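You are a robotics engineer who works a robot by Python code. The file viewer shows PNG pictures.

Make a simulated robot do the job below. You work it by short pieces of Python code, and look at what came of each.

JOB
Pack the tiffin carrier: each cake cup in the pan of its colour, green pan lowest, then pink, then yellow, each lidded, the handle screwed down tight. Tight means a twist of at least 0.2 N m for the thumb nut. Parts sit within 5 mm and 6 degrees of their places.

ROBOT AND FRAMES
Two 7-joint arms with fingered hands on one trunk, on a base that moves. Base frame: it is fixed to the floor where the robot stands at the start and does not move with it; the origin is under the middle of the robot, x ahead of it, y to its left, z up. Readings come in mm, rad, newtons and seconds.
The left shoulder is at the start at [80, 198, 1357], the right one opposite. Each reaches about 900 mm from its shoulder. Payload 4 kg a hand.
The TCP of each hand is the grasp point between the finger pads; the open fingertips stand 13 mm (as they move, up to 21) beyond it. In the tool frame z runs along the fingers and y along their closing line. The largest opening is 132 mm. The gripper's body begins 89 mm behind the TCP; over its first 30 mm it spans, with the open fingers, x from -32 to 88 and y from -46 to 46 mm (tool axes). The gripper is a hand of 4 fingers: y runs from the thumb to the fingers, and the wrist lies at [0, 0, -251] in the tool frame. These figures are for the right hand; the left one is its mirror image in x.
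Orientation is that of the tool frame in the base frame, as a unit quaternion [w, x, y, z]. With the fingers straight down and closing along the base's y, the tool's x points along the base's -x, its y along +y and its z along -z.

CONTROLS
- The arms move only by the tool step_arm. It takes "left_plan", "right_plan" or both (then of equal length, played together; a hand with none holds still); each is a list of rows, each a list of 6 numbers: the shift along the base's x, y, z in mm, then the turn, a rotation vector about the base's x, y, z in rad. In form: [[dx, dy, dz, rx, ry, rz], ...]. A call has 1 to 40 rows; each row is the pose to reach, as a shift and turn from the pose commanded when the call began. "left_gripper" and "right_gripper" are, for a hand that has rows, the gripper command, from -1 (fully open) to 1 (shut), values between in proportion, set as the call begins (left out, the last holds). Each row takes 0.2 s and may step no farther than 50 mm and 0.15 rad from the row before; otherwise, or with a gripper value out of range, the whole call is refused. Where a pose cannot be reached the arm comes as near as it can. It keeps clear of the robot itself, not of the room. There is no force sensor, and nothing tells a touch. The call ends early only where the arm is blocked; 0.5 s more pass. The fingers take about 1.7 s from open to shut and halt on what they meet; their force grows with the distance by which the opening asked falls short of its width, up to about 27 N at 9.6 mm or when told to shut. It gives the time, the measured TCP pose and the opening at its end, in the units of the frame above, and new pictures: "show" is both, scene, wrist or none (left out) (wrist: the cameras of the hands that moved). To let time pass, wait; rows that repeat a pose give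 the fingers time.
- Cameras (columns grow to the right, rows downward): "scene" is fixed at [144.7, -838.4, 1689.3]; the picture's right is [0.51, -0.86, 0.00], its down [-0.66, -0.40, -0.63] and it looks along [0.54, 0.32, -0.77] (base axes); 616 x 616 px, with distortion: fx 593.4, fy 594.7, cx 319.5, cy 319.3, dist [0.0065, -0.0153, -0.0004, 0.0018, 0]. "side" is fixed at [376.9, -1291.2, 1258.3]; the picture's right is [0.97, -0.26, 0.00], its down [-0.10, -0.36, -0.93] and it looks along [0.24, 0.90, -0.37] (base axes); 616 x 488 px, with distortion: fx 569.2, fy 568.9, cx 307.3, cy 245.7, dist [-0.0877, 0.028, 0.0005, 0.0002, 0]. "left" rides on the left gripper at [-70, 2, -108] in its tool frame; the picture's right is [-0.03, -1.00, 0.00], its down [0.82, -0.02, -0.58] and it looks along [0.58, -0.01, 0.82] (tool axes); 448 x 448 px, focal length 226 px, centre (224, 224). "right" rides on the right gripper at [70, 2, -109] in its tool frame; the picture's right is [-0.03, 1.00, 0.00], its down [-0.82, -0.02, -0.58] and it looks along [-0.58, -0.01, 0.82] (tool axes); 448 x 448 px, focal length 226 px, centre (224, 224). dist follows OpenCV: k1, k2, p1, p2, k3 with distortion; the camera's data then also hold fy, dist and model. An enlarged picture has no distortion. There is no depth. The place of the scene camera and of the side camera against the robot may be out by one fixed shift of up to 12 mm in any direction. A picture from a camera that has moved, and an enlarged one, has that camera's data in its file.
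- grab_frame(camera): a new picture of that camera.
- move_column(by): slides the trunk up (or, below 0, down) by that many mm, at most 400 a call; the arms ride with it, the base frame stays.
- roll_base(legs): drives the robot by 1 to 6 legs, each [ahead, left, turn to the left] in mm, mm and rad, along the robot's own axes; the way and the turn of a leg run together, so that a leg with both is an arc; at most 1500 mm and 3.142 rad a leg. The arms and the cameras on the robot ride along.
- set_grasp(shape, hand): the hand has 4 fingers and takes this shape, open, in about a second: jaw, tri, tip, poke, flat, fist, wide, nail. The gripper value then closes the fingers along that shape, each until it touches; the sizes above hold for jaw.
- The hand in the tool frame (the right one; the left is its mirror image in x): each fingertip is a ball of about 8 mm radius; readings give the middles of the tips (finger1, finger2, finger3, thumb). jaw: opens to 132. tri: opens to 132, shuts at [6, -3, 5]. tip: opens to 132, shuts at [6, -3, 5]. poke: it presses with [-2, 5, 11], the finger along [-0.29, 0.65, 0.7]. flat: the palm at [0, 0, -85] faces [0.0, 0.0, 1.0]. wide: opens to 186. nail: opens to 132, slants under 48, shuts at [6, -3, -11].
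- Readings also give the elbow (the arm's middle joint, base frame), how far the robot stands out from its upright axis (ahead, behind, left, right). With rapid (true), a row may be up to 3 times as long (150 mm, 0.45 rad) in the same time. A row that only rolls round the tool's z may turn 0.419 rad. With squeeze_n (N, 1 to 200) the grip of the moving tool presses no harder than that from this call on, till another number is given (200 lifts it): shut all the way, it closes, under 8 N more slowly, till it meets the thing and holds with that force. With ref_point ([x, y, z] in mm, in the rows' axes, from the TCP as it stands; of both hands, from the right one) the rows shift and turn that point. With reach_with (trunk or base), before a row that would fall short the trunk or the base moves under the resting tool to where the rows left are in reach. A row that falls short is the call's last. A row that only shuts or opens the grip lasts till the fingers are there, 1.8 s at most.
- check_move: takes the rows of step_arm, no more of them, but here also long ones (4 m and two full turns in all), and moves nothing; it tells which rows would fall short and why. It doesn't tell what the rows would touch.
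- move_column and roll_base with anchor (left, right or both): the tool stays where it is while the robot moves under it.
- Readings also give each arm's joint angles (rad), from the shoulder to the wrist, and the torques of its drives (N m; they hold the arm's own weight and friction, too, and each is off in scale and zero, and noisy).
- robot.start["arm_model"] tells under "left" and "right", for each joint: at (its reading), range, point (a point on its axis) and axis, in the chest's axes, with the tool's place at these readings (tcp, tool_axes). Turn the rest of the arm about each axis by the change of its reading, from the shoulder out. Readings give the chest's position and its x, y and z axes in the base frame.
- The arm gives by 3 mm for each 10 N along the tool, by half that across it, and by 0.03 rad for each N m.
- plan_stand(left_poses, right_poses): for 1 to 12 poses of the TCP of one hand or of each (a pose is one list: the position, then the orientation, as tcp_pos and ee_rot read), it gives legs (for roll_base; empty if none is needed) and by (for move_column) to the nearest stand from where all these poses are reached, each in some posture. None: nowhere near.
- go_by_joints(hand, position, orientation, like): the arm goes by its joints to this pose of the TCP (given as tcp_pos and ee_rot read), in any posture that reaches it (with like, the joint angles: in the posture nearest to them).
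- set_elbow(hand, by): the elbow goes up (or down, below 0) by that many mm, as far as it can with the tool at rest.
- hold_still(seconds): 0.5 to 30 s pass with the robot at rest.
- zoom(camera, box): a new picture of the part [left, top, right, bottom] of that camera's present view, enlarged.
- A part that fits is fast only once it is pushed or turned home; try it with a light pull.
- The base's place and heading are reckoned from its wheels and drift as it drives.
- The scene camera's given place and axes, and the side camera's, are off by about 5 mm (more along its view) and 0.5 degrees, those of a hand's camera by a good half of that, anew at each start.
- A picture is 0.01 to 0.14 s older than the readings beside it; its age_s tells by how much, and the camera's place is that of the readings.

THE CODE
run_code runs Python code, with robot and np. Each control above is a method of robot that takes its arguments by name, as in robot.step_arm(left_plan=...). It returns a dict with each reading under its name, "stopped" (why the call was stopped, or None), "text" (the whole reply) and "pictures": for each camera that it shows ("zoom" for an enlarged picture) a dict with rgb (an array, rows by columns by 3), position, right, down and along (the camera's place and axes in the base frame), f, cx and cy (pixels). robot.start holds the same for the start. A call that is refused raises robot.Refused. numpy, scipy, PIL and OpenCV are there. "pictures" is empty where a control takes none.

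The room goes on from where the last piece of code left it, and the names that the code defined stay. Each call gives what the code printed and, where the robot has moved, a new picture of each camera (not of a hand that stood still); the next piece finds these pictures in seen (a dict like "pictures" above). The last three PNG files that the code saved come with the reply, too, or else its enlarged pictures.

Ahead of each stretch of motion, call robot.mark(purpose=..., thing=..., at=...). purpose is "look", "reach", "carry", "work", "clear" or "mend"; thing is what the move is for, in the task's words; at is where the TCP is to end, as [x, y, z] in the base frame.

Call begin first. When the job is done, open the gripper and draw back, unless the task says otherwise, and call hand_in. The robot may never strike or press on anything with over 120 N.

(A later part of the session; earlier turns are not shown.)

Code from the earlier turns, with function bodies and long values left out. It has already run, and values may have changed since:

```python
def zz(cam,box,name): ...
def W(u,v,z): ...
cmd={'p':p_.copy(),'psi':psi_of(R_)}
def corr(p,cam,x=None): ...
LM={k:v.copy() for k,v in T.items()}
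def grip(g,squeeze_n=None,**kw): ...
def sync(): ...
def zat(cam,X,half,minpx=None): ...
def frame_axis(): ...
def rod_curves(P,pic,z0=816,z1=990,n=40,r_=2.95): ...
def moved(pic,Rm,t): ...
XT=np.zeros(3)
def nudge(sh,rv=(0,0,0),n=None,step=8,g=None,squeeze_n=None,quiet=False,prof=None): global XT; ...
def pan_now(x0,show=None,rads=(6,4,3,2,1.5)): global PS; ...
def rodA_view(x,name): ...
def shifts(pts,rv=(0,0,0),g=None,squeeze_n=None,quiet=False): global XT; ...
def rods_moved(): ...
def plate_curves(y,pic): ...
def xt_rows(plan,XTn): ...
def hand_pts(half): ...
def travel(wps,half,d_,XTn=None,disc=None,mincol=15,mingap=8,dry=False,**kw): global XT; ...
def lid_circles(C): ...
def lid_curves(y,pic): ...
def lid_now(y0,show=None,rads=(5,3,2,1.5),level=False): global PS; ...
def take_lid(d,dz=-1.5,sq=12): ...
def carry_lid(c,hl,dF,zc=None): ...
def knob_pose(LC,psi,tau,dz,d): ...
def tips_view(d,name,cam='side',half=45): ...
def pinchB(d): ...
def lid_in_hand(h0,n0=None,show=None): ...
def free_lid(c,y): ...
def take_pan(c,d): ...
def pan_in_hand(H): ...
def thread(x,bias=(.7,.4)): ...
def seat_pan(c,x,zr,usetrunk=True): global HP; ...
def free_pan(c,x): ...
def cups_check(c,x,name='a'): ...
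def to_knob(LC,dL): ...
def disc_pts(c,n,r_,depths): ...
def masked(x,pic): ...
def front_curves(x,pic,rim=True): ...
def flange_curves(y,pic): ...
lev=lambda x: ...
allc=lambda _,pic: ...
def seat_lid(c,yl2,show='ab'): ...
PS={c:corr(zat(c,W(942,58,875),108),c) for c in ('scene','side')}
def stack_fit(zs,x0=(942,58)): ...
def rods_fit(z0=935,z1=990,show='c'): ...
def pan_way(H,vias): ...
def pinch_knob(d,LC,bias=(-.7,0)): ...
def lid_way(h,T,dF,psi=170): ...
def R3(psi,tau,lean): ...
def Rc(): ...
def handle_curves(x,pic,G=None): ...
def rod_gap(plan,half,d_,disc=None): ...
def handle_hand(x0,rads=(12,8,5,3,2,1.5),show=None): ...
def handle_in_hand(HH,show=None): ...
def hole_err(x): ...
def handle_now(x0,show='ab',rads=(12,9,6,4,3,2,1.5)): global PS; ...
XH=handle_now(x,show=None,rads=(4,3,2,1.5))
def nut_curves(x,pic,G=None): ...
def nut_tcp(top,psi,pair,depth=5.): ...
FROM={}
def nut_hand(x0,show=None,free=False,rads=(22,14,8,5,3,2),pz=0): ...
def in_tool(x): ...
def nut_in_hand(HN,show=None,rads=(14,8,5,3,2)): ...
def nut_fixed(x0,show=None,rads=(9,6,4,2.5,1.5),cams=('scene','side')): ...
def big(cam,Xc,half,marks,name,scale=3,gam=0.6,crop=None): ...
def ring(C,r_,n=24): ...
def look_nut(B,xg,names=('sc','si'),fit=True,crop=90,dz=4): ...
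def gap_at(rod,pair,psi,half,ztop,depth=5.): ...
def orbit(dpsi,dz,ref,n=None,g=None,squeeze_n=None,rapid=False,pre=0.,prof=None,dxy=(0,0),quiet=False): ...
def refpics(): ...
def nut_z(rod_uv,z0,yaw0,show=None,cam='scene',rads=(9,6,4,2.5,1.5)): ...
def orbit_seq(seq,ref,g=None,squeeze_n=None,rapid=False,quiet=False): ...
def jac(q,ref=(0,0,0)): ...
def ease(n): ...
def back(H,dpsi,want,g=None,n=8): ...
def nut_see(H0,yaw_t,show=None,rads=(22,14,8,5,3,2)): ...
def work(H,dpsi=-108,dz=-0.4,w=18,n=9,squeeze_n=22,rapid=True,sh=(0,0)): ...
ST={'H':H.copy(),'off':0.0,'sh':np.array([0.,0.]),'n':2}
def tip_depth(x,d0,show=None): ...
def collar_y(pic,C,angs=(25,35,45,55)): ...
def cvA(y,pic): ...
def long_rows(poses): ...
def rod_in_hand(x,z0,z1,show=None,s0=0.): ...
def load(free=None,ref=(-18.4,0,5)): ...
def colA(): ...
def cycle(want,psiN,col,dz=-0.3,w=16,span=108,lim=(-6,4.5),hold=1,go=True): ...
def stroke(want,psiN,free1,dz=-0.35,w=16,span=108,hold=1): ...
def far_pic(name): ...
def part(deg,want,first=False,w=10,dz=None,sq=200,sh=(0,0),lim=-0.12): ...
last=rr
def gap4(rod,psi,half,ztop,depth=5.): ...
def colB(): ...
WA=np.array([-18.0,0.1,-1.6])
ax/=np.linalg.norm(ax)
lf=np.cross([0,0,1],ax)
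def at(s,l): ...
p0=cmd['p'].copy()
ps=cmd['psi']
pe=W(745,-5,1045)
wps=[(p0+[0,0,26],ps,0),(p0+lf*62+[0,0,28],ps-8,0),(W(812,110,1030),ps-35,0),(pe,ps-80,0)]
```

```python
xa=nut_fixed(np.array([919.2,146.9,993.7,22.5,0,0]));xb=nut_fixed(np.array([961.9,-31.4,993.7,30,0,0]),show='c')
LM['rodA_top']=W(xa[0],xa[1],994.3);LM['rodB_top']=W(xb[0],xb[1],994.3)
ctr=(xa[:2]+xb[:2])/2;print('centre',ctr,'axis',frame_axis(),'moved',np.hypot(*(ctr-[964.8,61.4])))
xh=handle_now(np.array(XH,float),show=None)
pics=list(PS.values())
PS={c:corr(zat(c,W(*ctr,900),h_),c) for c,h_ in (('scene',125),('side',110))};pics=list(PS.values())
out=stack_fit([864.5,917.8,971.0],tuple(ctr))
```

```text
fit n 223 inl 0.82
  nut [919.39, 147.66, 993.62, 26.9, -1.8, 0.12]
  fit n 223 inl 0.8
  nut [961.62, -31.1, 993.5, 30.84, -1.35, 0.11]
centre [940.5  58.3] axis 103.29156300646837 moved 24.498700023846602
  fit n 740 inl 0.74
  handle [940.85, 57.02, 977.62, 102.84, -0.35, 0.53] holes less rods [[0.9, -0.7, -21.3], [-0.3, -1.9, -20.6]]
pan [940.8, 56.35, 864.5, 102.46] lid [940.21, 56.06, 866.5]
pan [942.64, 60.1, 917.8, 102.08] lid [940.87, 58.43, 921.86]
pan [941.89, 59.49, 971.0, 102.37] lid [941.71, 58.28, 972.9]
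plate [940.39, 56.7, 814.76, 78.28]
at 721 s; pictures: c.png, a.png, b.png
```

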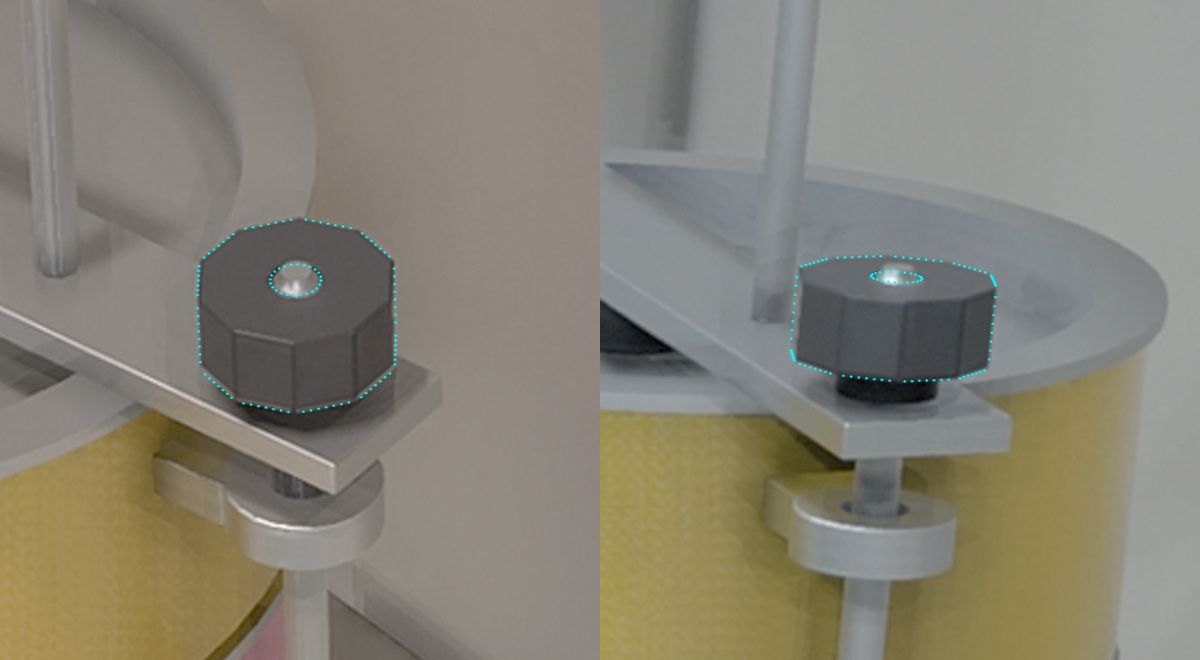

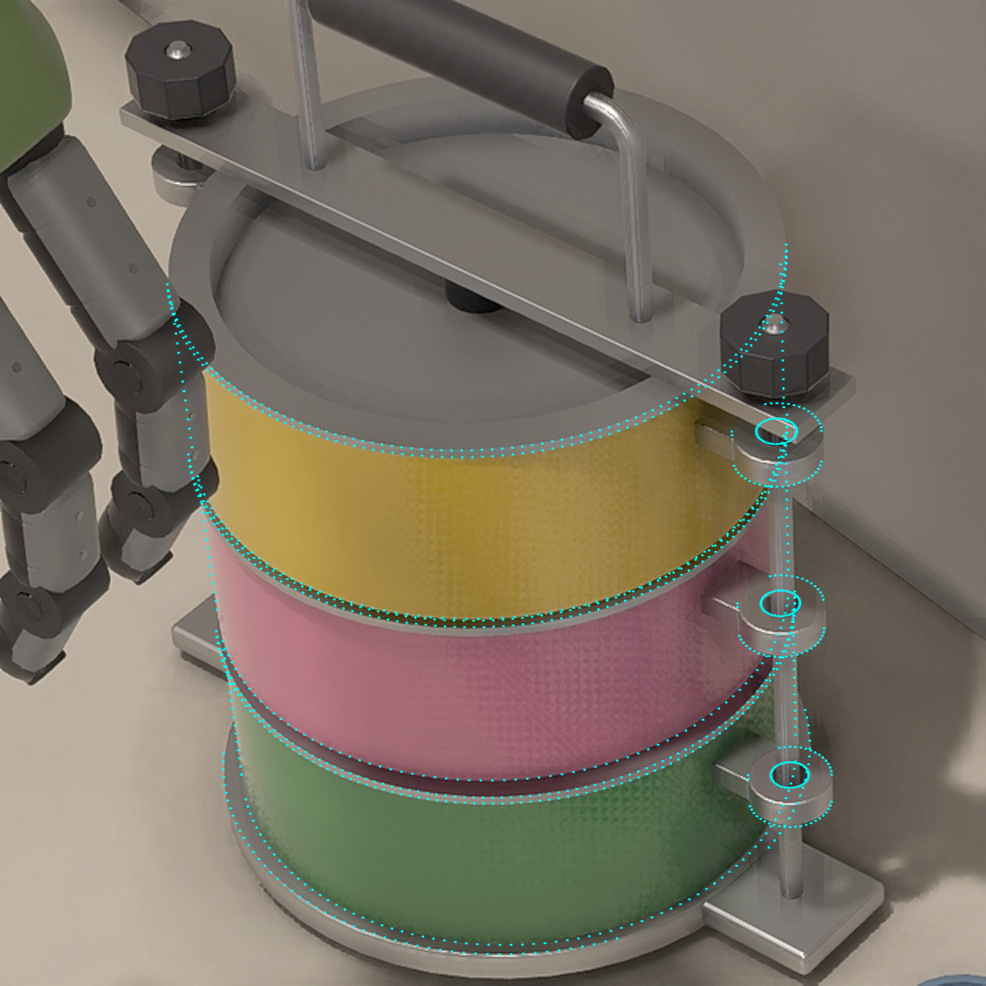

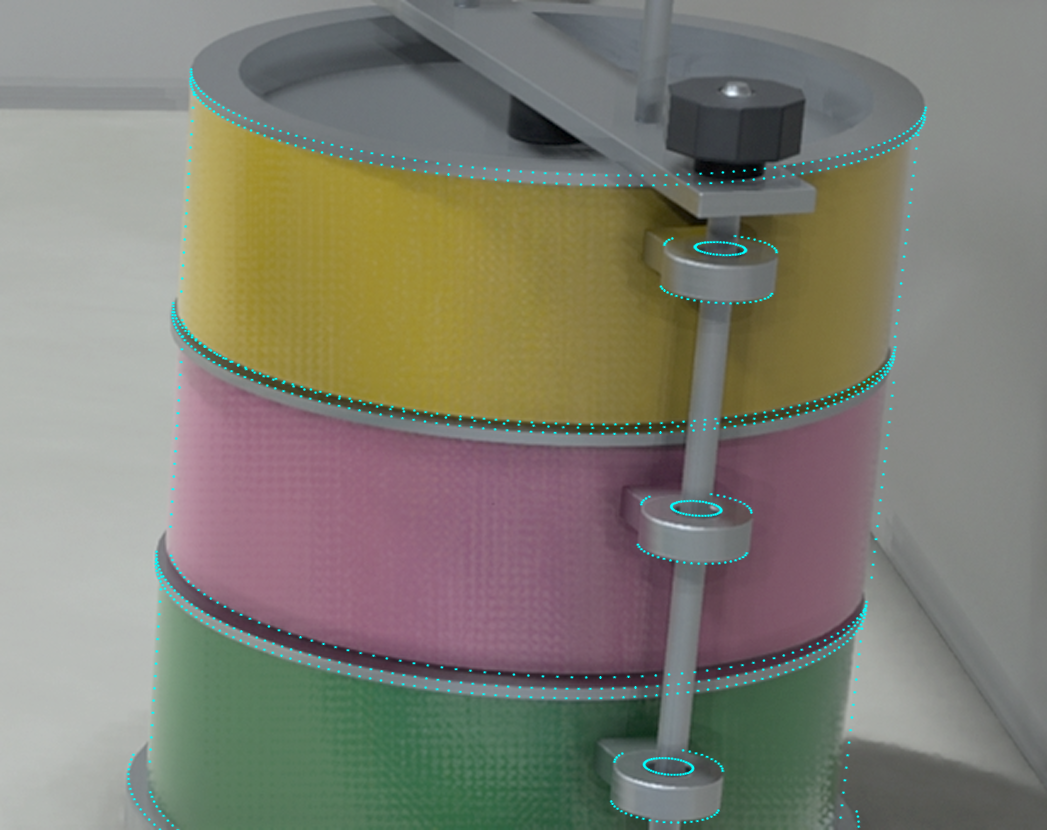

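Request:
hand_in()

```text
Handed in.
```

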